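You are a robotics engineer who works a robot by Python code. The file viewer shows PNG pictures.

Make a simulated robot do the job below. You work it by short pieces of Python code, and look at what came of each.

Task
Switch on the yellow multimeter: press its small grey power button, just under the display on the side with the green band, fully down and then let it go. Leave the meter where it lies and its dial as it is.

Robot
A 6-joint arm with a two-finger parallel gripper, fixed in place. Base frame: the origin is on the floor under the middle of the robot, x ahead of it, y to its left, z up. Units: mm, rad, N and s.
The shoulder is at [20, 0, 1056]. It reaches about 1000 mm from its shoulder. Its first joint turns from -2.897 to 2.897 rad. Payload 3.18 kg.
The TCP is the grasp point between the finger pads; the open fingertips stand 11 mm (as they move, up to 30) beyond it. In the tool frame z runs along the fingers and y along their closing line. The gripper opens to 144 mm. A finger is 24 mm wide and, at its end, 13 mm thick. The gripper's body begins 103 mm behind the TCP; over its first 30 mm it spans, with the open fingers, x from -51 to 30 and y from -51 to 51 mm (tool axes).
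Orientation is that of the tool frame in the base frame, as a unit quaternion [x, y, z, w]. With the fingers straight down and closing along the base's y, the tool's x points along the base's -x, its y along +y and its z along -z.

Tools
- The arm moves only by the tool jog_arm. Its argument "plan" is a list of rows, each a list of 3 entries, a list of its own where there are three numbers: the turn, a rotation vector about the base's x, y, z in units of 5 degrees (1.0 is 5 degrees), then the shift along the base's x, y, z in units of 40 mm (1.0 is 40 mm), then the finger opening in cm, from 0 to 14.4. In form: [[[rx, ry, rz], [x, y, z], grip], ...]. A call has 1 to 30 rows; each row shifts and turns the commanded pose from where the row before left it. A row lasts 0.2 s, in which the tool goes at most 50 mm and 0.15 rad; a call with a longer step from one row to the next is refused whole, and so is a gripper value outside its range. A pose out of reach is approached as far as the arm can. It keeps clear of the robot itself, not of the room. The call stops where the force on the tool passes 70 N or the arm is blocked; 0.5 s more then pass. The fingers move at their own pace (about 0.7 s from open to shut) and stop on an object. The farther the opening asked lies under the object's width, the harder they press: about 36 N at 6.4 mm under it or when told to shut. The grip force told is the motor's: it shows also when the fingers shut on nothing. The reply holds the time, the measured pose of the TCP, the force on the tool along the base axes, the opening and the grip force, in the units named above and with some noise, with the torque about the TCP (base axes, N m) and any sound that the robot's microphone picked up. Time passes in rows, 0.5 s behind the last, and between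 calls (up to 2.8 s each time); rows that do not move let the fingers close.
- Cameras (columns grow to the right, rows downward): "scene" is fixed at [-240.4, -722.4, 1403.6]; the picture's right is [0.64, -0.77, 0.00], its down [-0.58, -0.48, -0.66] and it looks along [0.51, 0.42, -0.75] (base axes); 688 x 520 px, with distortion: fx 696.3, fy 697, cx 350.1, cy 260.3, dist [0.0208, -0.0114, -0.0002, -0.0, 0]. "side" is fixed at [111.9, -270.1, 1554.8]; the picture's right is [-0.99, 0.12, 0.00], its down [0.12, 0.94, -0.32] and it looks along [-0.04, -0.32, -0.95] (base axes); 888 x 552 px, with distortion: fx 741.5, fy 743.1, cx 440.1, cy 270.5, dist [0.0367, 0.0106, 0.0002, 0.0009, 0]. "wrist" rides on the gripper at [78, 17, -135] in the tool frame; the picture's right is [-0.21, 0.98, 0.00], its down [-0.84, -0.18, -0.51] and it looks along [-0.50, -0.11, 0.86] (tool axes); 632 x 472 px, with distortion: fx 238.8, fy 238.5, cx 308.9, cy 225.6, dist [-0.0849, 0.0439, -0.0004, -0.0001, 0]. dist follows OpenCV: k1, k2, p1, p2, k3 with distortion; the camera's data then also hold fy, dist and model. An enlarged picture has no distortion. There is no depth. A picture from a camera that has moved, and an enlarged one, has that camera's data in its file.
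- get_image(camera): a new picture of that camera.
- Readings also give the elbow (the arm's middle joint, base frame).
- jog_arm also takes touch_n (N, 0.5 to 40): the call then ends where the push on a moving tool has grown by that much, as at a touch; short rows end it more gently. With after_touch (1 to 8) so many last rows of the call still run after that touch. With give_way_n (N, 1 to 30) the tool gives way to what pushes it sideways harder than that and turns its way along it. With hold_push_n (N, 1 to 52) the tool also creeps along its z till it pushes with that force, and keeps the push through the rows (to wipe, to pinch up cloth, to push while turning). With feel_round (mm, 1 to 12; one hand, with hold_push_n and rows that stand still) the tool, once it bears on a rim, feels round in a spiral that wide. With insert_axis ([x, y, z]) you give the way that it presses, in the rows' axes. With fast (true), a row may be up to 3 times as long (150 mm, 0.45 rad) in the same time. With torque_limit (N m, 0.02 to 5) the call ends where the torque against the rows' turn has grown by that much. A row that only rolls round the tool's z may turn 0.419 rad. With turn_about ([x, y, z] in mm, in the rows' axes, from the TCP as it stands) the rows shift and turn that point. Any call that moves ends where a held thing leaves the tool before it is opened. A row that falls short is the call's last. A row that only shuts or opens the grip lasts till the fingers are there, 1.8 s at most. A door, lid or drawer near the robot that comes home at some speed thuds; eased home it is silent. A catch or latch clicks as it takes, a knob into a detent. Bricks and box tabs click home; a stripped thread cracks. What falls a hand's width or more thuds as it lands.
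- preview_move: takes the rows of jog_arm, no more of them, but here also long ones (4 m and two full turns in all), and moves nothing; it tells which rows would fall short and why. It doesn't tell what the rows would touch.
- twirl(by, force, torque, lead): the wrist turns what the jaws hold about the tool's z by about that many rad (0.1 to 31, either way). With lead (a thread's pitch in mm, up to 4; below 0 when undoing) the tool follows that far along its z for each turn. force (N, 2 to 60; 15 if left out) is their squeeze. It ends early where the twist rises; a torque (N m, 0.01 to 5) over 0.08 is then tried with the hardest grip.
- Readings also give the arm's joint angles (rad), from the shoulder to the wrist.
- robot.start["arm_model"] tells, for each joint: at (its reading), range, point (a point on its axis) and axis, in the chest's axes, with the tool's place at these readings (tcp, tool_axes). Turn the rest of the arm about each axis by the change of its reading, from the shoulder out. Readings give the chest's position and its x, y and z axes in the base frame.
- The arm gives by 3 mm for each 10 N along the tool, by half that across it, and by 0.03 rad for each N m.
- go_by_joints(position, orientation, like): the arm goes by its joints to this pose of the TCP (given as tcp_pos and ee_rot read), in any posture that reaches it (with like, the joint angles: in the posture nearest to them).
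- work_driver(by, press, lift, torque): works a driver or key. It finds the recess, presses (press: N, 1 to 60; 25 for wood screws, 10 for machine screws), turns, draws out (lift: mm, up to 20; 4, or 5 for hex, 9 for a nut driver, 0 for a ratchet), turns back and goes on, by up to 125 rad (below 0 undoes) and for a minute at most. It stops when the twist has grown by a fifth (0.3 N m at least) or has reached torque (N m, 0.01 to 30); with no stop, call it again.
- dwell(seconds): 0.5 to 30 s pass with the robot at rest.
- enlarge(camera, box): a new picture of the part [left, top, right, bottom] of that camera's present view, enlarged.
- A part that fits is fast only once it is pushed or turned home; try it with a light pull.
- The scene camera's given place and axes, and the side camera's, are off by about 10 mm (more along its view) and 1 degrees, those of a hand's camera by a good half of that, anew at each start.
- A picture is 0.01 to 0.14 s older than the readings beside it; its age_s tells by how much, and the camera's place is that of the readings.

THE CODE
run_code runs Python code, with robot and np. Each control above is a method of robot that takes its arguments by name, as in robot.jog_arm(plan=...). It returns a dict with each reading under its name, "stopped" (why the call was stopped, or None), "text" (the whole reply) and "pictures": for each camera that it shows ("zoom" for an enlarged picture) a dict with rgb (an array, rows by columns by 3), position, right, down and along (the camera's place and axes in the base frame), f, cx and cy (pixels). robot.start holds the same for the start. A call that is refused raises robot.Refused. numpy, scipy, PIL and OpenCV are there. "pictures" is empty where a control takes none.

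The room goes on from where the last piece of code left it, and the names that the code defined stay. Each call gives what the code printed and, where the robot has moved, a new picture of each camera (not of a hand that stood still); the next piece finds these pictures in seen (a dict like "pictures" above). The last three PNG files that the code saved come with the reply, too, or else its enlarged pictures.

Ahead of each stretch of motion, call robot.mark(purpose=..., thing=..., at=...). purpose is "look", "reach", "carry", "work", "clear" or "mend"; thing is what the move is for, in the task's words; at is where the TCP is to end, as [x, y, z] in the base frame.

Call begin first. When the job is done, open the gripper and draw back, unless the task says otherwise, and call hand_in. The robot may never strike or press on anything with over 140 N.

Request:
begin()

```text
The code runs in /workdir/runs/start0.
clock: 0.0
tcp_pos: [4.0, -358.6, 1003.8]
ee_rot: [0.0, 1.0, 0.0, 0.0]
force: [0.4, 0.0, 0.0]
wrist_torque: [0.01, -0.02, -0.02]
finger_gap: 143.5
finger_force: 0.1
joint angles: [1.614, 0.08, 0.0, 2.15, 0.0, 0.911, -1.614]
elbow: [19.3, -70.1, 1445.0]
chest position: [-0.1, 0.2, 1056.0]
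chest axes: [[1.0, 0.0, 0.0], [0.0, 1.0, 0.0], [0.0, 0.0, 1.0]]
at 0 s; pictures: scene, wrist, side
```

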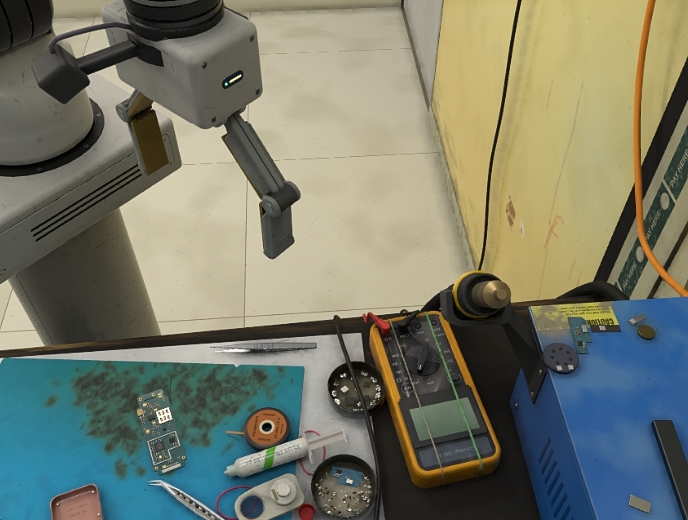

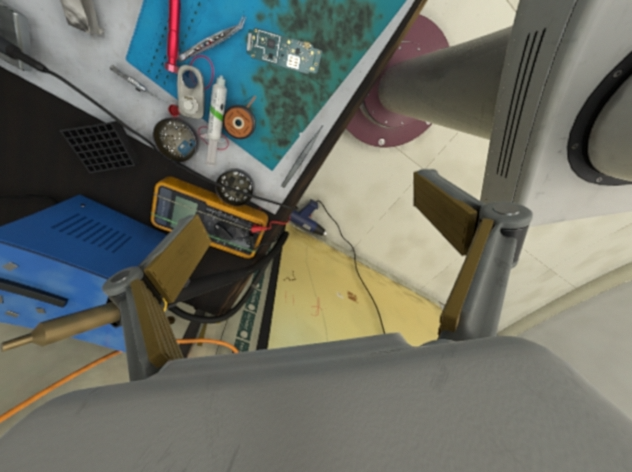

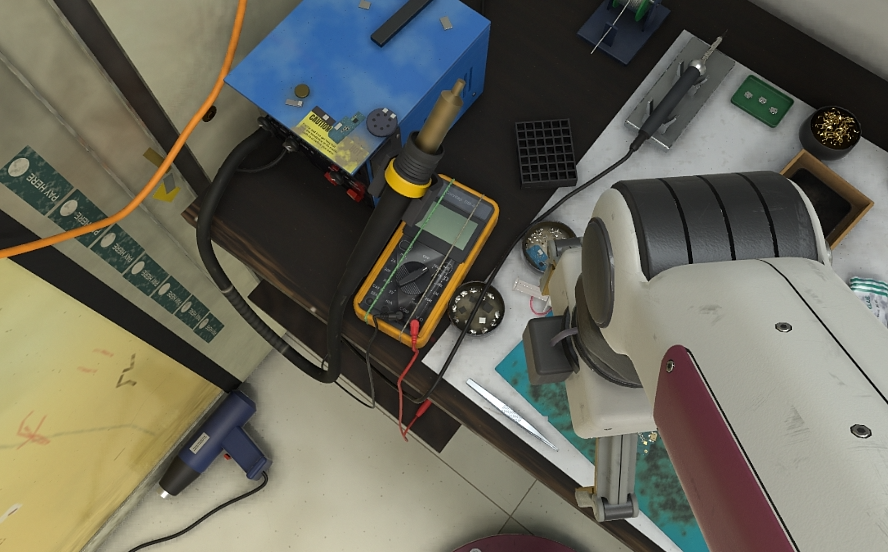

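```python
from PIL import Image
print(robot.start.keys())
print(robot.start['arm_model'])
for k,p in robot.start['pictures'].items():
    print(k,{a:b for a,b in p.items() if a!='rgb'})
z1=robot.enlarge(camera='scene',box=[350,295,530,495])
z2=robot.enlarge(camera='side',box=[340,165,520,355])
z3=robot.enlarge(camera='wrist',box=[140,160,290,275])
for i,z in enumerate([z1,z2,z3]):
    p=z['pictures']['zoom']; print({a:b for a,b in p.items() if a!='rgb'},p['rgb'].shape)
    Image.fromarray(p['rgb']).save(f'z{i}.png')
```

```text
dict_keys(['stopped', 'text', 'clock', 'tcp_pos', 'ee_rot', 'force', 'wrist_torque', 'finger_gap', 'finger_force', 'joint angles', 'elbow', 'chest position', 'chest axes', 'pictures', 'arm_model'])
{'at': [1.61426, 0.08046, 0.0, 2.14972, 0.0, 0.91124, -1.61426], 'range': [[-2.86234, 2.86234], [-1.46608, 2.05949], [0.0, 0.0], [0.03491, 2.56563], [-2.86234, 2.86234], [-2.00713, 0.95993], [-3.00197, 3.00197]], 'point': [[20.0, 0.0, -168.4], [20.0, 0.0, 0.0], [19.6, -9.5, 117.7], [17.0, -69.7, 389.1], [12.3, -178.2, 353.4], [4.4, -358.9, 213.2], [4.4, -358.9, 143.2]], 'axis': [[0.0, 0.0, -1.0], [0.9991, -0.0434, 0.0], [0.0, 0.0, 0.0], [0.9991, -0.0434, 0.0], [-0.0343, -0.7897, -0.6125], [0.9991, -0.0434, 0.0], [0.0, -0.0002, -1.0]], 'slides': [False, False, False, False, False, False, False], 'tcp': [4.4, -358.9, -52.8], 'tool_axes': [[-1.0, -0.0001, 0.0], [-0.0001, 1.0, -0.0002], [0.0, -0.0002, -1.0]]}
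scene {'position': array([-240.4, -722.4, 1403.6]), 'right': array([ 0.637 , -0.7709,  0.    ]), 'down': array([-0.581 , -0.48  , -0.6573]), 'along': array([ 0.5067,  0.4186, -0.7537]), 'f': 696.3, 'cx': 350.1, 'cy': 260.3, 'fy': 697.0, 'dist': array([ 0.0208, -0.0114, -0.0002, -0.    ,  0.    ]), 'model': 'radial', 'age_s': 0.131}
wrist {'position': array([ -72.7, -341.6, 1139. ]), 'right': array([ 2.101e-01,  9.777e-01, -2.000e-04]), 'down': array([ 0.8416, -0.1807,  0.509 ]), 'along': array([ 0.4976, -0.1071, -0.8607]), 'f': 238.8, 'cx': 308.9, 'cy': 225.6, 'fy': 238.5, 'dist': array([-0.0849,  0.0439, -0.0004, -0.0001,  0.    ]), 'model': 'radial', 'age_s': 0.103}
side {'position': array([ 111.9, -270.1, 1554.8]), 'right': array([-0.9923,  0.1239,  0.    ]), 'down': array([ 0.1172,  0.9385, -0.3247]), 'along': array([-0.0402, -0.3222, -0.9458]), 'f': 741.5, 'cx': 440.1, 'cy': 270.5, 'fy': 743.1, 'dist': array([0.0367, 0.0106, 0.0002, 0.0009, 0.    ]), 'model': 'radial', 'age_s': 0.115}
{'position': array([-240.4, -722.4, 1403.6]), 'right': array([ 0.637 , -0.7709,  0.    ]), 'down': array([-0.581 , -0.48  , -0.6573]), 'along': array([ 0.5067,  0.4186, -0.7537]), 'f': 1802.7, 'cx': 111.5, 'cy': -89.8, 'age_s': 0.131} (516, 688, 3)
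{'position': array([ 111.9, -270.1, 1554.8]), 'right': array([-0.9923,  0.1239,  0.    ]), 'down': array([ 0.1172,  0.9385, -0.3247]), 'along': array([-0.0402, -0.3222, -0.9458]), 'f': 2150.3, 'cx': 473.1, 'cy': 304.9, 'age_s': 0.115} (549, 888, 3)
{'position': array([ -72.7, -341.6, 1139. ]), 'right': array([ 2.101e-01,  9.777e-01, -2.000e-04]), 'down': array([ 0.8416, -0.1807,  0.509 ]), 'along': array([ 0.4976, -0.1071, -0.8607]), 'f': 945.7, 'cx': 700.0, 'cy': 269.4, 'age_s': 0.103} (472, 632, 3)
at 0 s; pictures: z0.png, z1.png, z2.png
```

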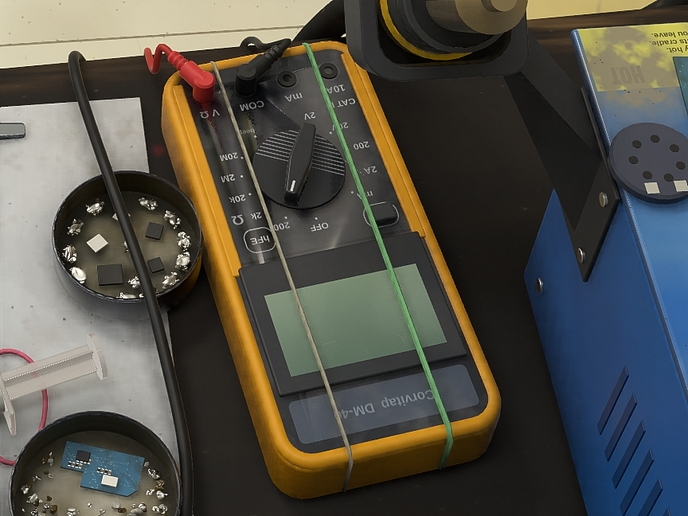

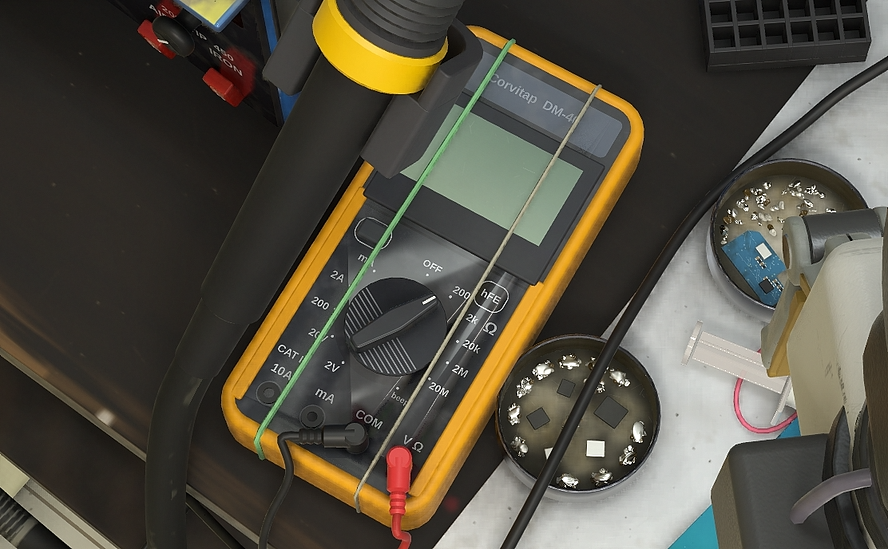

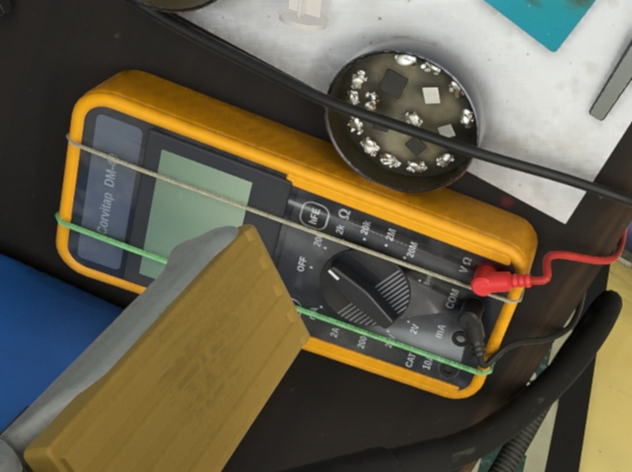

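```python
Z0=[z['pictures']['zoom'] for z in (z1,z2,z3)]
za=robot.enlarge(camera='scene',box=[425,365,485,415])['pictures']['zoom']
zb=robot.enlarge(camera='side',box=[375,220,440,270])['pictures']['zoom']
zc=robot.enlarge(camera='scene',box=[400,240,640,420])['pictures']['zoom']
for i,p in enumerate([za,zb,zc]):
    print({a:b for a,b in p.items() if a!='rgb'},p['rgb'].shape)
    Image.fromarray(p['rgb']).save(f'z{i}.png')
```

```text
{'position': array([-240.4, -722.4, 1403.6]), 'right': array([ 0.637 , -0.7709,  0.    ]), 'down': array([-0.581 , -0.48  , -0.6573]), 'along': array([ 0.5067,  0.4186, -0.7537]), 'f': 7193.3, 'cx': -738.5, 'cy': -1079.2, 'age_s': 0.131} (516, 688, 3)
{'position': array([ 111.9, -270.1, 1554.8]), 'right': array([-0.9923,  0.1239,  0.    ]), 'down': array([ 0.1172,  0.9385, -0.3247]), 'along': array([-0.0402, -0.3222, -0.9458]), 'f': 8158.4, 'cx': 802.5, 'cy': 554.7, 'age_s': 0.115} (549, 888, 3)
{'position': array([-240.4, -722.4, 1403.6]), 'right': array([ 0.637 , -0.7709,  0.    ]), 'down': array([-0.581 , -0.48  , -0.6573]), 'along': array([ 0.5067,  0.4186, -0.7537]), 'f': 2000.3, 'cx': -142.8, 'cy': 58.1, 'age_s': 0.131} (516, 688, 3)
at 0 s; pictures: z0.png, z1.png, z2.png
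```

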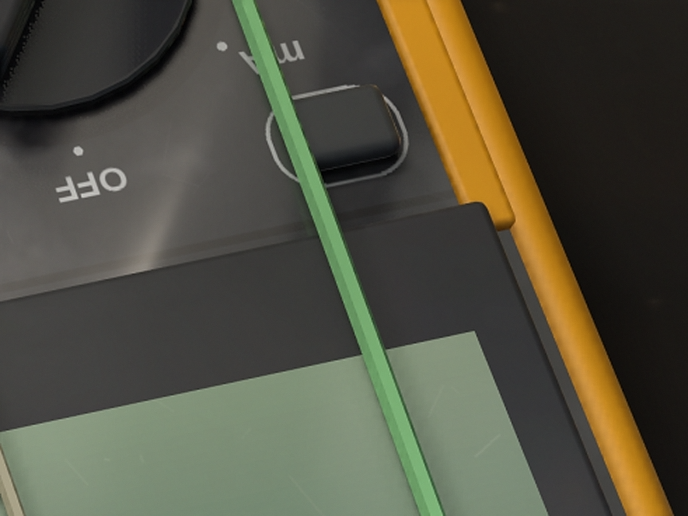

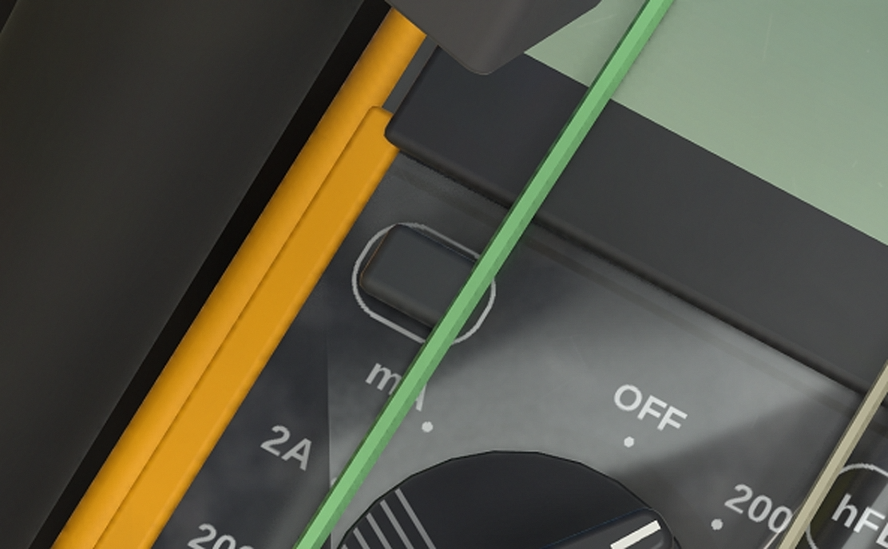

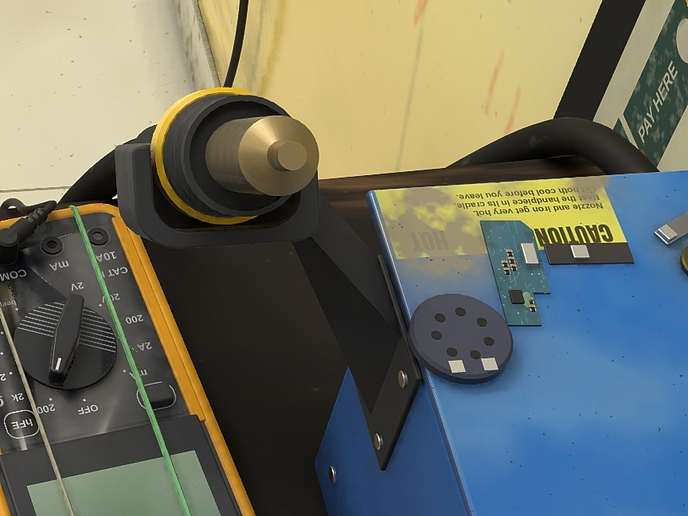

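```python
import cv2
np.set_printoptions(precision=1,suppress=True)
def ray(p,uv):
    if 'dist' in p:
        K=np.array([[p['f'],0,p['cx']],[0,p['fy'],p['cy']],[0,0,1]])
        x,y=cv2.undistortPoints(np.array([[uv]],float),K,np.array(p['dist']))[0,0]
    else:
        x=(uv[0]-p['cx'])/p['f']; y=(uv[1]-p['cy'])/p['f']
    d=x*p['right']+y*p['down']+p['along']
    return np.array(p['position']),d/np.linalg.norm(d)
def tri(*obs):
    A=np.zeros((3,3));b=np.zeros(3);R=[ray(p,uv) for p,uv in obs]
    for o,d in R:
        M=np.eye(3)-np.outer(d,d);A+=M;b+=M@o
    X=np.linalg.solve(A,b)
    return X,[round(float(np.linalg.norm(np.cross(X-o,d))),1) for o,d in R]
def proj(p,X):
    v=np.array(X)-p['position'];x,y,z=v@p['right'],v@p['down'],v@p['along']
    x/=z;y/=z
    if 'dist' in p:
        k=p['dist'];r2=x*x+y*y;s=1+k[0]*r2+k[1]*r2*r2
        xx=x*s+2*k[2]*x*y+k[3]*(r2+2*x*x);yy=y*s+k[2]*(r2+2*y*y)+2*k[3]*x*y
        return np.array([p['cx']+p['f']*xx,p['cy']+p['fy']*yy])
    return np.array([p['cx']+p['f']*x,p['cy']+p['f']*y])
S0=robot.start['pictures']
print('button',tri((za,(340,125)),(zb,(425,272))))
print('OFF dot',tri((za,(78,151)),(zb,(629,441))), tri((za,(78,151)),(zb,(629,441)),(Z0[2],(311,267))))
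print('mA dot',tri((za,(222,46)),(zb,(427,427))))
print('disp corner',tri((Z0[0],(263,296)),(Z0[1],(539,246)),(Z0[2],(252,182))))
print('disp corner',tri((Z0[0],(291,377)),(Z0[1],(583,170)),(Z0[2],(162,150))))
print('nozzle tip',tri((zc,(288,155)),(S0['side'],(461,82)),(S0['wrist'],(3,346))))
zd=robot.enlarge(camera='side',box=[300,50,540,250])['pictures']['zoom']
ze=robot.enlarge(camera='wrist',box=[0,170,300,400])['pictures']['zoom']
zf=robot.enlarge(camera='scene',box=[90,70,340,270])['pictures']['zoom']
for i,p in enumerate([zd,ze,zf]):
    Image.fromarray(p['rgb']).save(f'z{i}.png')
```

```text
button (array([ 114.3, -564.5,  794.5]), [1.5, 1.5])
OFF dot (array([  96.6, -545.4,  792. ]), [2.0, 2.0]) (array([  95.1, -546.1,  791.6]), [3.1, 1.9, 2.9])
mA dot (array([ 116.1, -549.4,  791.4]), [1.7, 1.7])
disp corner (array([  52.1, -551. ,  795.3]), [3.7, 1.8, 3.4])
disp corner (array([  31.4, -578.8,  796.7]), [3.7, 1.5, 3.4])
nozzle tip (array([  51.8, -612.2, 1026.9]), [2.5, 1.8, 2.5])
at 0 s; pictures: z0.png, z1.png, z2.png
```

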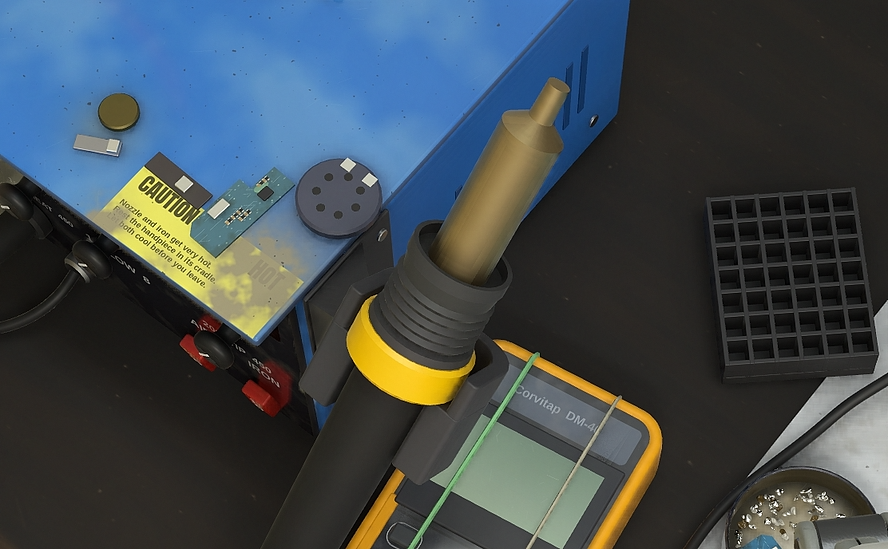

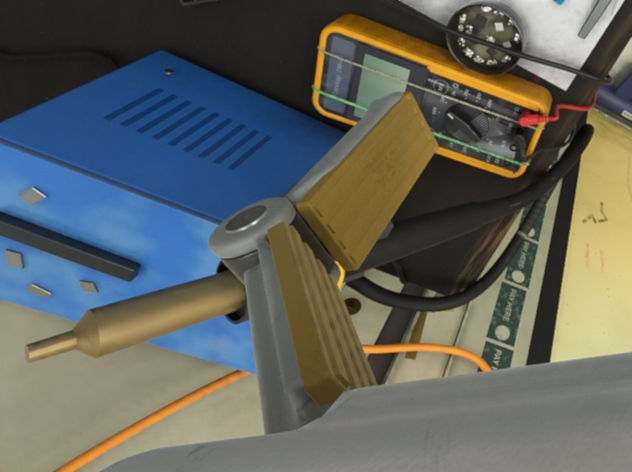

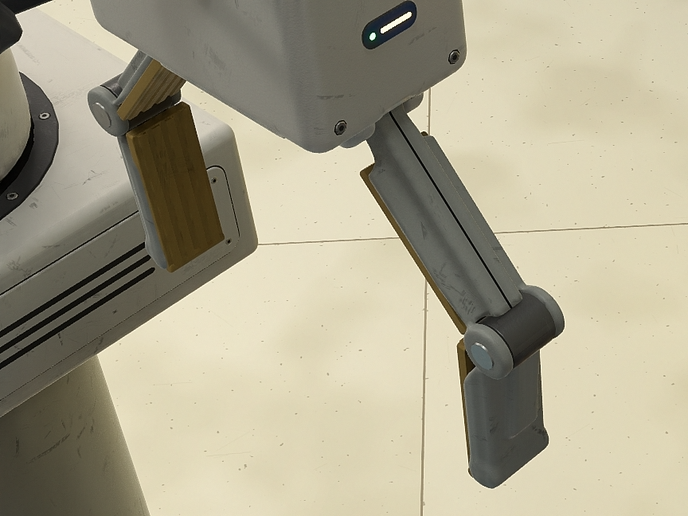

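```python
zg=robot.enlarge(camera='scene',box=[415,255,555,360])['pictures']['zoom']
zh=robot.enlarge(camera='side',box=[350,125,470,235])['pictures']['zoom']
zi=robot.enlarge(camera='side',box=[190,130,560,440])['pictures']['zoom']
for i,p in enumerate([zg,zh,zi]):
    Image.fromarray(p['rgb']).point(lambda v:int(255*(v/255)**0.65)).save(f'z{i}.png')
```

```text
at 0 s; pictures: z0.png, z1.png, z2.png
```

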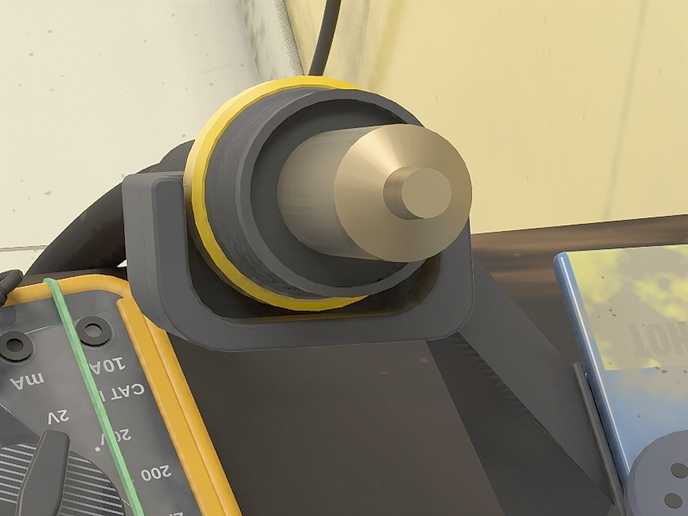

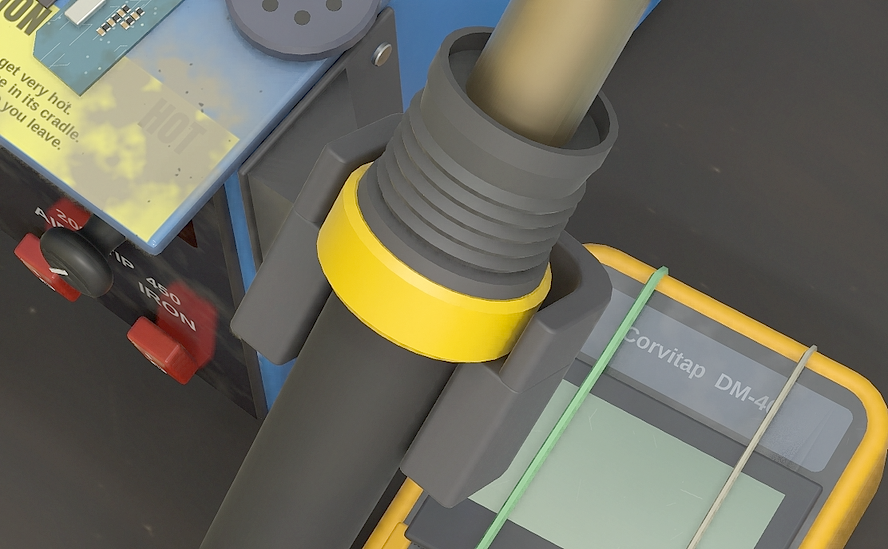

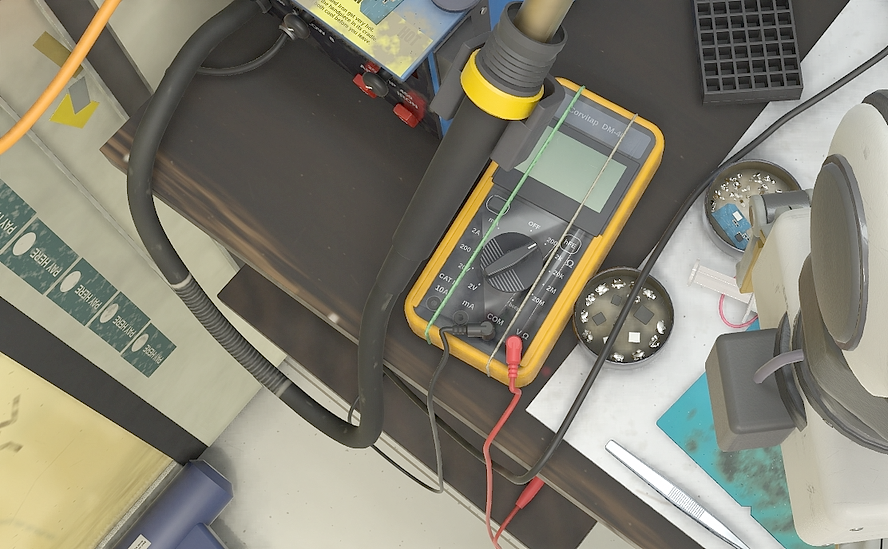

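```python
B,_=tri((za,(340,125)),(zb,(425,272)))
c1,_=tri((Z0[0],(263,296)),(Z0[1],(539,246)));c2,_=tri((Z0[0],(291,377)),(Z0[1],(583,170)))
j1,_=tri((Z0[0],(328,71)),(Z0[1],(269,392)));j2,_=tri((Z0[0],(286,79)),(Z0[1],(312,416)))
print(c1,c2,j1,j2)
u=c1-c2;u[2]=0;u/=np.linalg.norm(u);v=np.array([-u[1],u[0],0]);print(u*100,v*100)
def rel(X):d=X-B;return np.array([d@u,d@v,d[2]])
def T(n,*o):
    X,e=tri(*o);print(n,X,e,'rel',rel(X));return X
tip=T('tip',(zg,(427,193)),(zd,(558,85)))
T('cone base',(zg,(403,193)),(zd,(532,135)))
rim=T('rim',(zg,(340,193)),(zh,(530,88)))
col=T('collar top',(zg,(305,192)),(zh,(447,232)))
T('cradle left arm top front',(zg,(167,180)),(zh,(545,335)))
T('cradle left arm outer back',(zg,(124,180)),(zh,(447,505)))
T('station corner',(zg,(559,254)),(zh,(153,252)))
T('screw',(zc,(402,379)),(zh,(382,54)))
T('dial tip',(Z0[0],(293,186)),(Z0[1],(429,300)))
T('dial tail',(Z0[0],(308,123)),(Z0[1],(354,341)))
T('bezel corner',(za,(484,204)),(zb,(387,132)))
T('yellow ridge corner',(za,(513,222)),(zb,(373,107)))
T('btn corner disp side outer',(za,(398,143)),(zb,(397,224)))
T('btn corner dial side outer',(za,(375,86)),(zb,(364,277)))
T('outline outer',(za,(407,132)),(zb,(357,252)))
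T('OFF dot',(za,(78,151)),(zb,(629,441)))
T('mA dot',(za,(222,46)),(zb,(427,427)))
T('green band jack end',(Z0[0],(306,44)),(Z0[1],(258,444)))
T('green band disp end',(Z0[0],(450,437)),(Z0[1],(512,41)))
T('red plug',(Z0[0],(204,79)),(Z0[1],(400,456)))
print(rel(c1),rel(c2),rel(j1),rel(j2))
```

```text
[  53.8 -550.4  796. ] [  33.1 -578.4  797.5] [ 159.9 -507.4  789.5] [ 145.1 -496.3  789.7]
[59.6 80.3  0. ] [-80.3  59.6   0. ]
tip [  53.1 -612.4 1027.3] [2.0, 2.0] rel [-75.   20.6 232.8]
cone base [  61.9 -605.4 1013. ] [2.3, 2.3] rel [-64.1  17.8 218.5]
rim [  85.  -587.2  976.1] [1.6, 1.6] rel [-35.7  10.1 181.6]
collar top [ 101.9 -574.3  949.6] [1.4, 1.4] rel [-15.3   4.2 155.1]
cradle left arm top front [  88.  -553.6  949. ] [3.2, 3.2] rel [ -6.9  27.6 154.4]
cradle left arm outer back [ 108.1 -536.   915.9] [2.2, 2.2] rel [ 19.2  22.  121.4]
station corner [ 158.1 -602.2  899. ] [1.0, 1.0] rel [ -4.2 -57.6 104.5]
screw [ 108.8 -643.7  891.7] [0.5, 0.5] rel [-66.9 -42.7  97.2]
dial tip [  97.5 -532.4  801.2] [2.3, 2.3] rel [15.7 32.6  6.7]
dial tail [ 126.4 -519.8  800.4] [1.7, 1.7] rel [43.1 17.   5.9]
bezel corner [ 116.4 -580.1  793.7] [1.4, 1.4] rel [-11.3 -11.   -0.8]
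yellow ridge corner [ 117.4 -583.3  792.6] [1.2, 1.2] rel [-13.3 -13.6  -1.9]
btn corner disp side outer [ 116.5 -570.   794.2] [1.4, 1.4] rel [-3.1 -5.  -0.3]
btn corner dial side outer [ 120.4 -564.7  794.4] [1.4, 1.4] rel [ 3.4 -5.  -0.1]
outline outer [ 120.7 -569.   790. ] [1.3, 1.3] rel [ 0.2 -7.8 -4.5]
OFF dot [  96.6 -545.4  792. ] [2.0, 2.0] rel [ 4.7 25.7 -2.5]
mA dot [ 116.1 -549.4  791.4] [1.7, 1.7] rel [13.2  7.6 -3.1]
green band jack end [ 167.  -490.   785.7] [2.8, 2.8] rel [91.2  2.1 -8.8]
green band disp end [  52.  -635.7  795.6] [1.3, 1.3] rel [-94.4   7.6   1.1]
red plug [ 115.2 -474.4  802. ] [2.6, 2.6] rel [72.9 53.   7.5]
[-24.8  57.    1.5] [-59.6  57.    3. ] [73.  -2.6 -5. ] [73.1 16.  -4.8]
at 0 s; pictures: none, as the robot has not moved
```

```python
from scipy.spatial.transform import Rotation as Rot
from PIL import ImageDraw
R0=Rot.from_quat(robot.start['ee_rot']).as_matrix();P0=np.array(robot.start['tcp_pos'])
zj=robot.enlarge(camera='scene',box=[20,0,320,270])['pictures']['zoom']
zk=robot.enlarge(camera='side',box=[480,210,720,540])['pictures']['zoom']
import itertools
def box_edges(lo,hi):
    C=np.array(list(itertools.product(*zip(lo,hi))),float)
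    return [(C[i],C[j]) for i in range(8) for j in range(i) if bin(i^j).count('1')==1]
def draw(p,boxes,R,P,name,g=0.8):
    im=Image.fromarray(p['rgb']).point(lambda v:int(255*(v/255)**g));d=ImageDraw.Draw(im)
    for lo,hi,c in boxes:
        for a,b in box_edges(lo,hi):
            d.line([tuple(proj(p,P+R@a)),tuple(proj(p,P+R@b))],fill=c)
    im.save(name)
bx=[((-30,-51,-170),(30,51,-103),'red'),((-51,-20,-160),(-30,20,-115),'lime'),((-12,71.75,-40),(12,84.75,11),'blue'),((-12,-84.75,-40),(12,-71.75,11),'blue'),((76,15,-137),(80,19,-133),'yellow')]
draw(zj,bx,R0,P0,'z0.png');draw(zk,bx,R0,P0,'z1.png')
zl=robot.enlarge(camera='wrist',box=[90,130,550,400])['pictures']['zoom']
draw(zl,bx[2:4],R0,P0,'z2.png')
```

```text
at 0 s; pictures: z0.png, z1.png, z2.png
```

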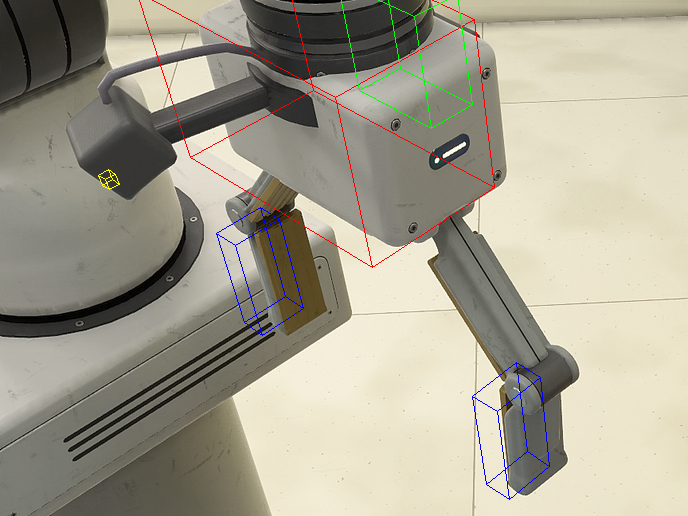

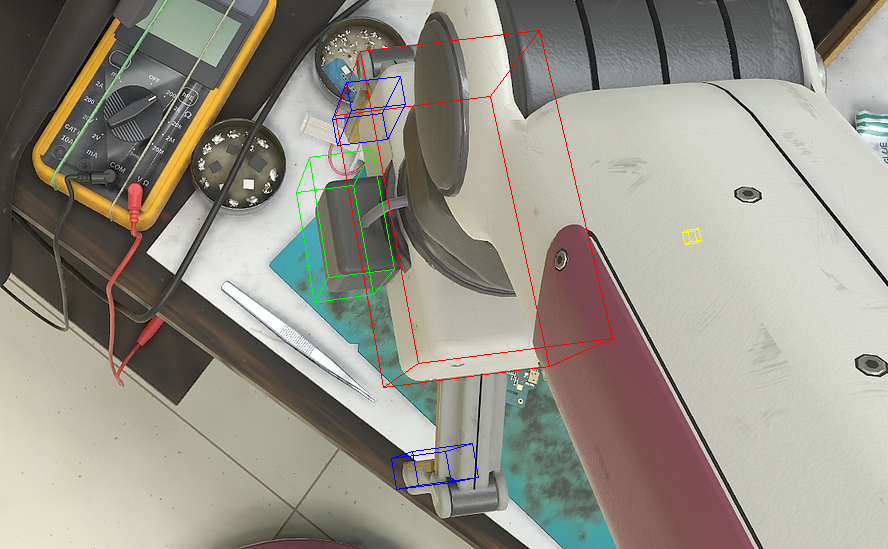

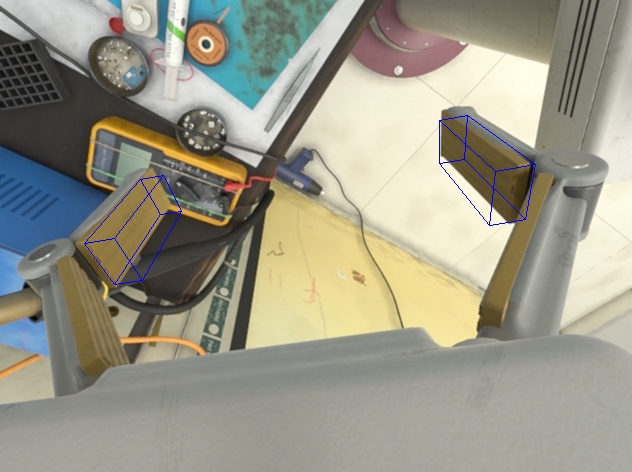

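```python
def Z(cam,box,name=None,g=0.8):
    p=robot.enlarge(camera=cam,box=box)['pictures']['zoom'];p['cam']=cam
    if name: Image.fromarray(p['rgb']).point(lambda v:int(255*(v/255)**g)).save(name)
    return p
wL=Z('wrist',[115,205,255,310],'z0.png');wR=Z('wrist',[395,160,535,265],'z1.png');sL=Z('scene',[100,90,220,180],'z2.png')
```

```text
at 0 s; pictures: z0.png, z1.png, z2.png
```

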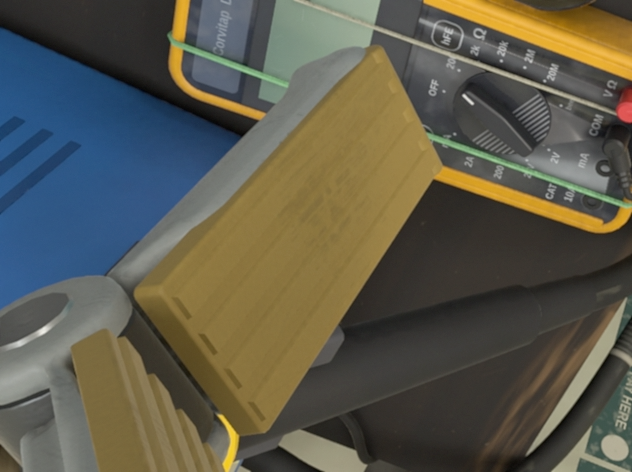

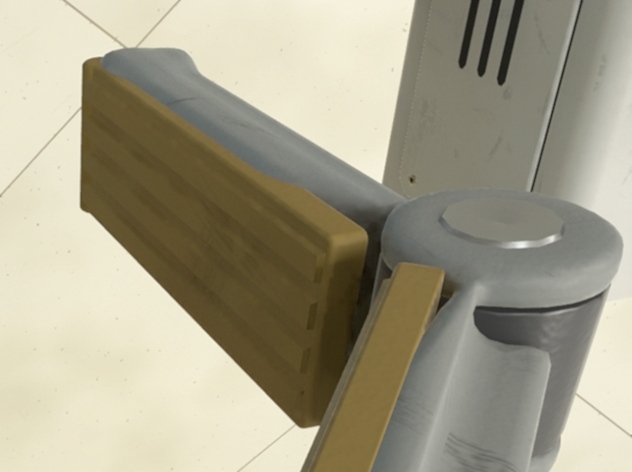

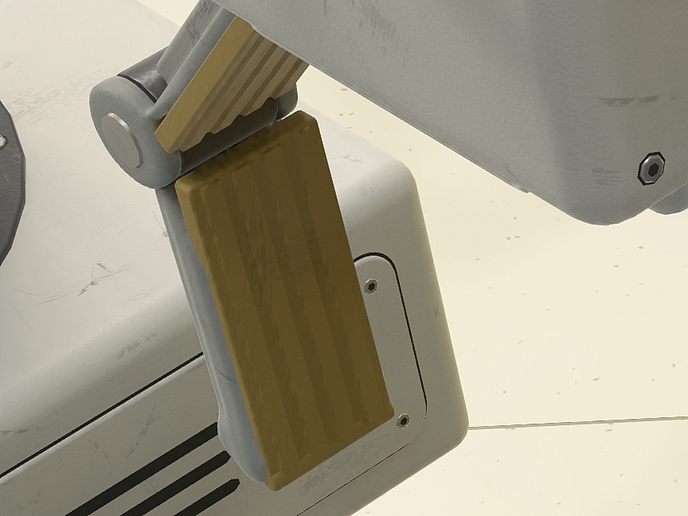

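```python
sR=Z('scene',[220,175,340,265],'z0.png');dA=Z('side',[555,460,665,530],'z1.png');dB=Z('side',[500,215,640,320],'z2.png')
```

```text
at 0 s; pictures: z0.png, z1.png, z2.png
```

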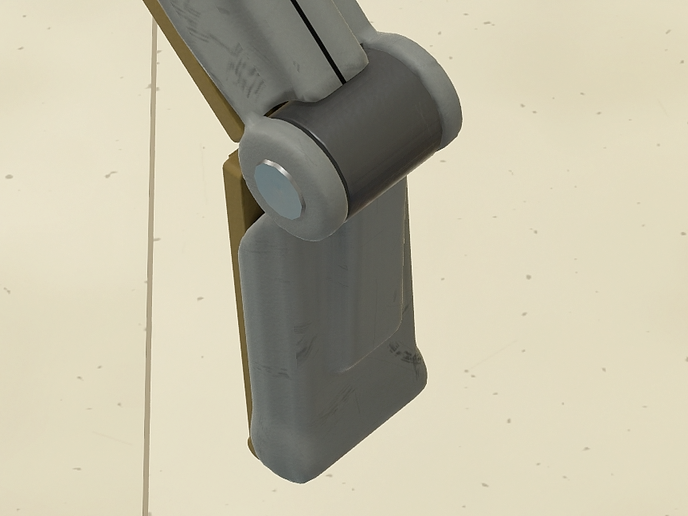

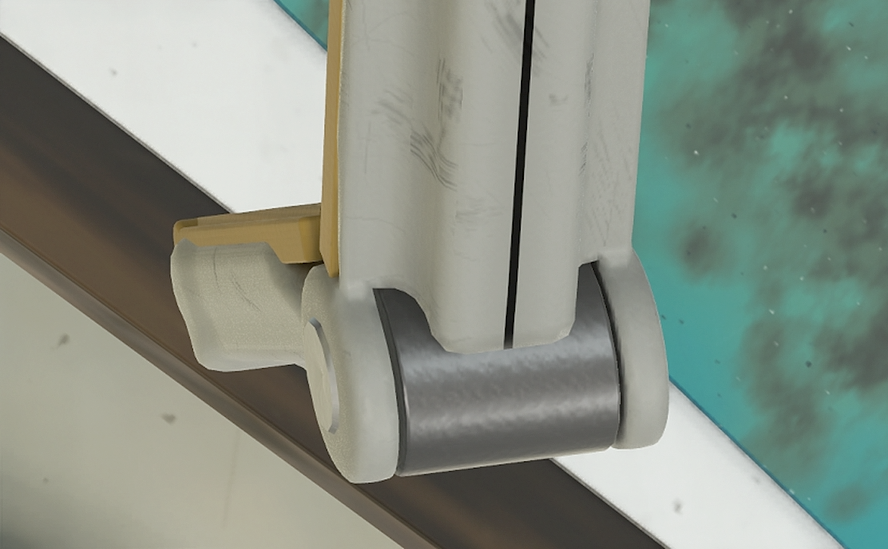

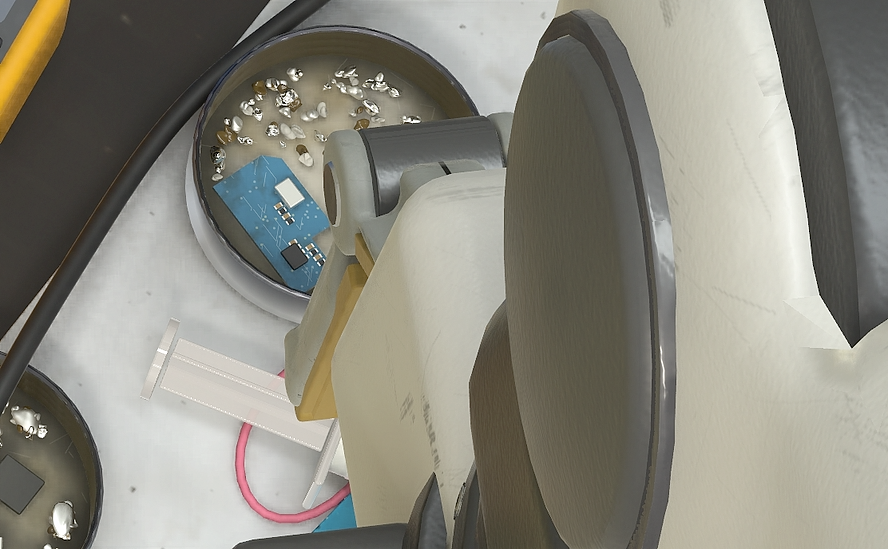

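```python
sB=Z('scene',[120,320,400,520],'z0.png');wB=Z('wrist',[130,20,370,215],'z1.png');dC=Z('side',[410,215,690,465],'z2.png')
```

```text
at 0 s; pictures: z0.png, z1.png, z2.png
```

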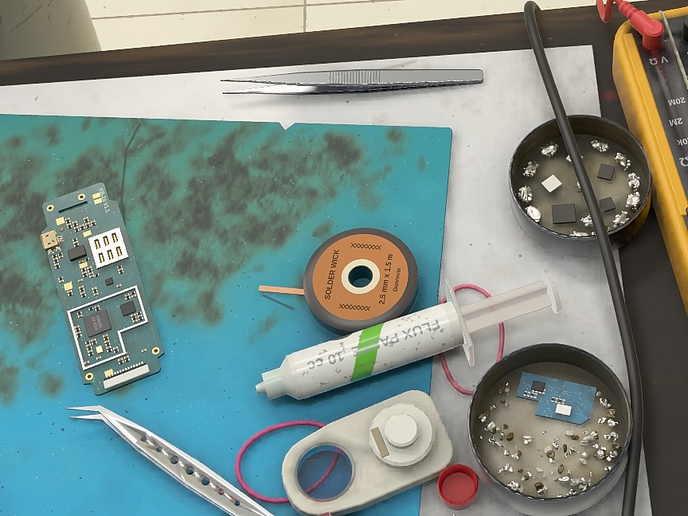

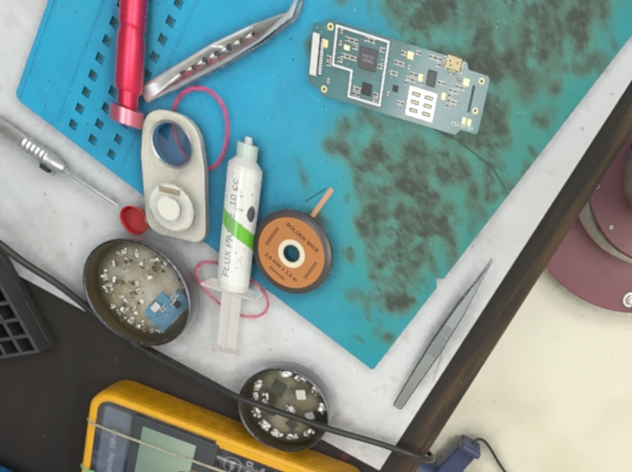

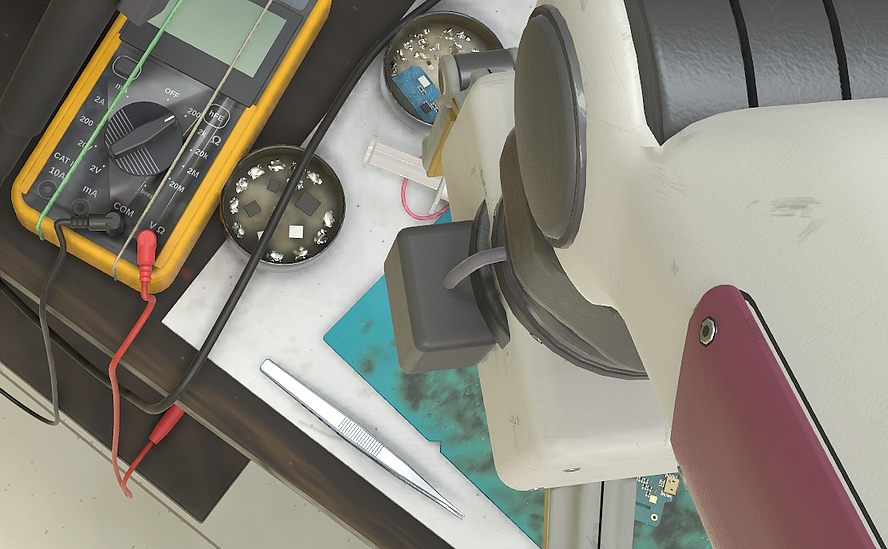

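```python
from scipy.optimize import least_squares
for p,c in [(Z0[0],'scene'),(Z0[1],'side'),(Z0[2],'wrist'),(za,'scene'),(zb,'side'),(zc,'scene'),(zd,'side'),(ze,'wrist'),(zf,'scene'),(zg,'scene'),(zh,'side'),(zi,'side'),(zj,'scene'),(zk,'side'),(zl,'wrist')]+[(S0[k],k) for k in S0]: p['cam']=c
CI={'scene':0,'side':1,'wrist':2}
def cor(p,x):
    c=x[6*CI[p['cam']]:6*CI[p['cam']]+6]
    M=np.array([p['right'],p['down'],p['along']]).T
    U_,_,V_=np.linalg.svd(M);M=U_@V_
    q={k:val for k,val in p.items()}
    q['position']=p['position']+M@c[:3]
    M=M@Rot.from_rotvec(np.radians(c[3:])).as_matrix()
    q['right'],q['down'],q['along']=M.T
    return q
W={
'paper':[(Z0[0],(140,97)),(Z0[2],(566,222)),(dC,(162,321))],
'mat':[(sB,(452,127)),(wB,(373,370)),(dC,(322,338))],
'notch':[(sB,(286,130)),(wB,(438,279)),(dC,(442,441))],
'chip':[(Z0[0],(97,242)),(Z0[1],(595,448)),(Z0[2],(431,95))],
'chip2':[(sB,(563,409)),(dB,(289,190)),(wB,(157,308))],
'spool':[(sB,(360,275)),(wB,(291,253))],
'sim':[(sB,(108,247)),(wB,(421,104))],
'off':[(za,(78,151)),(zb,(629,441)),(wL,(444,93))],
'mA':[(za,(222,46)),(zb,(427,427)),(wL,(454,134))],
'd1':[(Z0[0],(263,296)),(Z0[1],(539,246)),(Z0[2],(252,182))],
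'd2':[(Z0[0],(291,377)),(Z0[1],(583,170)),(Z0[2],(162,150))],
'tip':[(zg,(427,193)),(zd,(558,85)),(ze,(27,354))],
'st':[(zg,(559,254)),(zh,(153,252))],
'screw':[(zc,(402,379)),(zh,(382,54))],
'j1':[(zg,(93,330)),(Z0[1],(269,392)),(Z0[2],(449,370))],
'j2':[(zg,(14,345)),(Z0[1],(312,416)),(Z0[2],(461,339))],
'dtip':[(Z0[0],(293,186)),(Z0[1],(429,300)),(wL,(468,100))],
}
# tool points: (function of s, picture, uv, R, P); s=[w,zt,zb,kx,ky,kz]
def pad(sx,sy,t): return lambda s:np.array([sx*s[0],sy*71.9,s[1] if t else s[2]])
def kn(sx,sy): return lambda s:np.array([sx*s[3],sy*s[4],s[5]])
TP=[(pad(1,-1,1),wL,(380,45)),(pad(-1,-1,1),wL,(443,168)),(pad(1,-1,0),wL,(152,287)),(pad(-1,-1,0),wL,(268,433)),
(pad(1,1,1),wR,(82,62)),(pad(-1,1,1),wR,(81,209)),(pad(1,1,0),wR,(331,238)),(pad(-1,1,0),wR,(301,429)),
(pad(1,1,1),sL,(274,491)),(pad(-1,1,1),sL,(394,417)),(pad(1,1,0),sL,(186,184)),(pad(-1,1,0),sL,(316,117)),
(pad(1,-1,0),sR,(223,163)),(pad(1,-1,1),sR,(248,447)),(kn(1,-1),sR,(278,191)),(kn(1,1),sL,(119,141)),(kn(1,1),wR,(503,219)),(kn(1,-1),ze,(245,218)),
(pad(-1,1,1),dA,(174,222)),(kn(-1,1),dA,(318,376)),(pad(-1,-1,1),dB,(298,421)),(kn(-1,-1),dB,(329,195))]
TP=[t+(R0,P0) for t in TP]
s0=np.array([11,11,-40,17,83,-45.]);ss=np.array([2,1,10,5,10,10.])
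def perr(p,X,uv,sig_mm=0.3):
    z=(X-p['position'])@p['along']
    sg=np.hypot(1.0,sig_mm*p['f']/z)
    return (proj(p,X)-uv)/sg
def solve():
    names=list(W);ns=len(s0)
    x0=np.concatenate([np.zeros(18),s0]+[tri(*W[n])[0] for n in names])
    sc=np.array([7,7,12,.7,.7,.7]*2+[4,4,6,.4,.4,.4])
    def res(x):
        r=[x[:18]/sc,(x[18:18+ns]-s0)/ss];s=x[18:18+ns];C={}
        def cc(p):
            if id(p) not in C:C[id(p)]=cor(p,x)
            return C[id(p)]
        for i,n in enumerate(names):
            X=x[18+ns+3*i:21+ns+3*i]
            for p,uv in W[n]: r.append(perr(cc(p),X,uv,0.2))
        for f,p,uv,R,P in TP: r.append(perr(cc(p),P+R@f(s),uv,0.4))
        return np.concatenate(r)
    o=least_squares(res,x0);x=o.x
    sd=np.sqrt(np.diag(np.linalg.inv(o.jac.T@o.jac)))
    Xs={n:x[18+ns+3*i:21+ns+3*i] for i,n in enumerate(names)}
    with np.printoptions(precision=2):
        print('cost',o.cost,len(o.fun),len(x));print(x[:18].reshape(3,6));print(x[18:18+ns])
    for i,n in enumerate(names):print(n,Xs[n],sd[18+ns+3*i:21+ns+3*i])
    print(o.fun[18+ns:])
    return x,Xs
xc,Xs=solve()
```

```text
cost 46.302152904808786 162 75
[[-7.81  0.93 -6.94  0.21 -0.02 -0.61]
 [-6.58 -1.01 14.75 -0.32  0.39 -0.28]
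 [ 1.66  5.29  8.25  0.51  0.29 -0.09]]
[ 11.65  11.01 -46.2   13.14  85.2  -49.31]
paper [ 111.6 -438.   763.3] [1.  0.8 1.9]
mat [  36.3 -420.3  766.1] [0.9 0.7 1.8]
notch [ -11.9 -365.1  765.8] [0.8 0.6 1.8]
chip [  41.7 -473.2  769.7] [0.8 0.7 1.8]
chip2 [ -32.5 -542.3  771.4] [0.8 0.8 1.8]
spool [ -45.2 -445.4  779.1] [0.8 0.7 1.8]
sim [-100.5 -353.2  770.6] [0.8 0.7 1.9]
off [  96.5 -540.6  791.1] [0.8 0.8 1.7]
mA [ 115.8 -544.5  790.8] [0.9 0.9 1.7]
d1 [  54.  -546.1  793.6] [0.8 0.9 1.7]
d2 [  33.8 -574.1  793.7] [0.8 0.9 1.7]
tip [  56.2 -606.4 1023.1] [0.5 0.7 1.1]
st [ 158.5 -596.1  898.3] [0.8 0.9 1.4]
screw [ 110.4 -638.3  888.4] [0.8 1.  1.5]
j1 [ 158.5 -502.2  791.4] [1.  0.8 1.8]
j2 [ 143.8 -491.3  791.5] [0.9 0.8 1.7]
dtip [  97.2 -527.7  800.7] [0.9 0.8 1.7]
[-0.6  0.7 -0.2  1.1  0.   0.4 -0.1  0.2  0.5  0.5  0.2 -0.2 -1.1 -0.1
 -1.2 -0.3 -1.2  0.2  0.2  0.3  0.6 -0.2  0.6  0.6  0.4 -0.1 -0.   0.7
 -1.1 -0.2 -0.3  0.2 -0.1  0.5 -0.1  0.  -0.   0.1  0.2 -0.5 -0.1 -0.4
  0.3 -1.5  0.1 -0.1  0.2 -0.5  1.1 -0.1  0.3 -0.1  0.4 -0.2  0.4  0.
  0.4 -0.3  0.  -0.   0.  -0.5  0.   0.4 -0.4  1.  -0.6  0.4 -1.1  0.3
 -0.8 -0.8  0.4 -0.1  0.2  0.2  0.3  0.   0.3  0.7 -0.4  0.2  0.5  0.
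  0.7  0.7 -0.1  0.4  0.  -0.3 -0.1 -0.4  0.3 -0.4 -0.6 -0.1 -1.3 -0.9
  2.4  0.6  0.   1.2  1.3 -1.   1.  -1.7 -1.4  1.  -1.3  1.6  0.1 -0.6
 -0.9 -1.2  1.4  2.   0.6 -0.7 -2.6 -2.1  1.5  1.9  0.1  0.4 -0.2 -0.3
  0.2 -0.6 -0.3 -0.4 -0.   1.4  0.7 -1.  -1.  -0.8  0.3  0. ]
at 0 s; pictures: none, as the robot has not moved
```

```python
def C(p):return cor(p,xc)
def onz(p,uv,z):
    o,d=ray(C(p),uv);return o+d*(z-o[2])/d[2]
u=Xs['d1']-Xs['d2'];u[2]=0;u/=np.linalg.norm(u)
v2=Xs['j2']-Xs['j1'];print(u*100,v2/np.linalg.norm(v2)*100)
v=np.array([-u[1],u[0],0])
zf_=791.0
oa=[onz(za,q,zf_) for q in [(267,138),(407,132)]];ob=[onz(zb,q,zf_) for q in [(358,253),(490,314)]]
print('outline centre',np.mean(oa,0),np.mean(ob,0))
B=(np.mean(oa,0)+np.mean(ob,0))/2
def T(n,*o):
    X,e=tri(*[(C(p),uv) for p,uv in o]);print(n,X,e,'rel',rel(X));return X
tip=T('tip',(zg,(427,193)),(zd,(558,85)))
cone=T('cone base',(zg,(403,193)),(zd,(532,135)))
rim=T('rim',(zg,(340,193)),(zh,(530,88)))
col=T('collar top',(zg,(305,192)),(zh,(447,232)))
k1=T('cradle left arm top front',(zg,(167,180)),(zh,(545,335)))
k2=T('cradle left arm outer back',(zg,(124,180)),(zh,(447,505)))
T('cradle left arm outer back',(wL,(344,333)),(zh,(447,505)))
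hend=T('handle end',(wL,(538,312)),(zi,(408,252)))
T('dial tip',(Z0[0],(293,186)),(Z0[1],(429,300)))
T('dial tail',(Z0[0],(308,123)),(Z0[1],(354,341)))
T('bezel corner',(za,(484,204)),(zb,(387,132)))
T('yellow ridge corner',(za,(513,222)),(zb,(373,107)))
T('btn corner disp side outer',(za,(398,143)),(zb,(397,224)))
T('btn corner dial side outer',(za,(375,86)),(zb,(364,277)))
T('red plug',(Z0[0],(204,79)),(Z0[1],(400,456)))
# band as the meeting line of two planes
def plane(p,a,b):
    o,d1=ray(C(p),a);_,d2=ray(C(p),b);n=np.cross(d1,d2);n/=np.linalg.norm(n);return n,n@o
n1,e1=plane(za,(245,0),(333,240));n2,e2=plane(zb,(520,218),(312,540))
for uu in (-10,0,10,20):print('band',rel(np.linalg.solve([n1,n2,u],[e1,e2,u@B+uu])))
# top views
def ortho(p,z,name,half=25,sc=14):
    q=C(p);n=2*half*sc
    src=np.float32([proj(q,B+a*u+b*v+[0,0,z-B[2]]) for a,b in [(-half,-half),(-half,half),(half,half),(half,-half)]])
    H=cv2.getPerspectiveTransform(src,np.float32([[0,0],[n,0],[n,n],[0,n]]))
    im=Image.fromarray(cv2.warpPerspective(p['rgb'],H,(n,n))).point(lambda v:int(255*(v/255)**0.7));d=ImageDraw.Draw(im)
    for a in range(-half,half+1,5):
        for b in range(-half,half+1,5):
            X,Y=(b+half)*sc,(a+half)*sc;d.ellipse([X-1,Y-1,X+1,Y+1],fill='red' if a or b else 'cyan')
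    im.save(name)
ortho(za,794,'z0.png');ortho(zb,794,'z1.png')
```

```text
[58.4 81.2  0. ] [-80.4  59.4   0.5]
outline centre [ 114.5 -559.3  791. ] [ 114.5 -559.2  791. ]
tip [  56.  -606.5 1023.5] [0.1, 0.1] rel [-72.5  20.  232.5]
cone base [  64.4 -599.5 1009.6] [0.2, 0.2] rel [-61.9  17.2 218.6]
rim [  86.7 -581.3  973.7] [0.5, 0.5] rel [-34.2   9.7 182.7]
collar top [ 103.  -568.5  948. ] [0.6, 0.6] rel [-14.2   4.  157. ]
cradle left arm top front [  89.  -548.   947.5] [0.7, 0.7] rel [ -5.7  27.3 156.5]
cradle left arm outer back [ 108.4 -530.5  915.4] [0.3, 0.3] rel [ 19.7  21.8 124.4]
cradle left arm outer back [ 108.7 -531.2  913.6] [0.3, 0.3] rel [ 19.4  21.1 122.6]
handle end [ 167.8 -515.8  844.7] [1.5, 1.5] rel [ 66.4 -17.9  53.7]
dial tip [  97.3 -527.6  800.4] [0.0, 0.0] rel [15.6 32.5  9.4]
dial tail [ 125.7 -514.8  800.8] [0.4, 0.4] rel [42.5 16.9  9.8]
bezel corner [ 116.5 -575.1  792.3] [0.1, 0.1] rel [-11.7 -10.9   1.3]
yellow ridge corner [ 117.5 -578.2  791.1] [0.1, 0.1] rel [-13.7 -13.5   0.1]
btn corner disp side outer [ 116.5 -564.9  793. ] [0.0, 0.0] rel [-3.5 -4.9  2. ]
btn corner dial side outer [ 120.3 -559.6  793.5] [0.0, 0.0] rel [ 3.  -4.9  2.5]
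red plug [ 114.  -469.8  803.1] [0.2, 0.2] rel [72.3 52.6 12.1]
band [-10.    6.    5.3]
band [0.  5.7 5.1]
band [10.   5.3  4.8]
band [20.   4.9  4.6]
at 0 s; pictures: z0.png, z1.png
```

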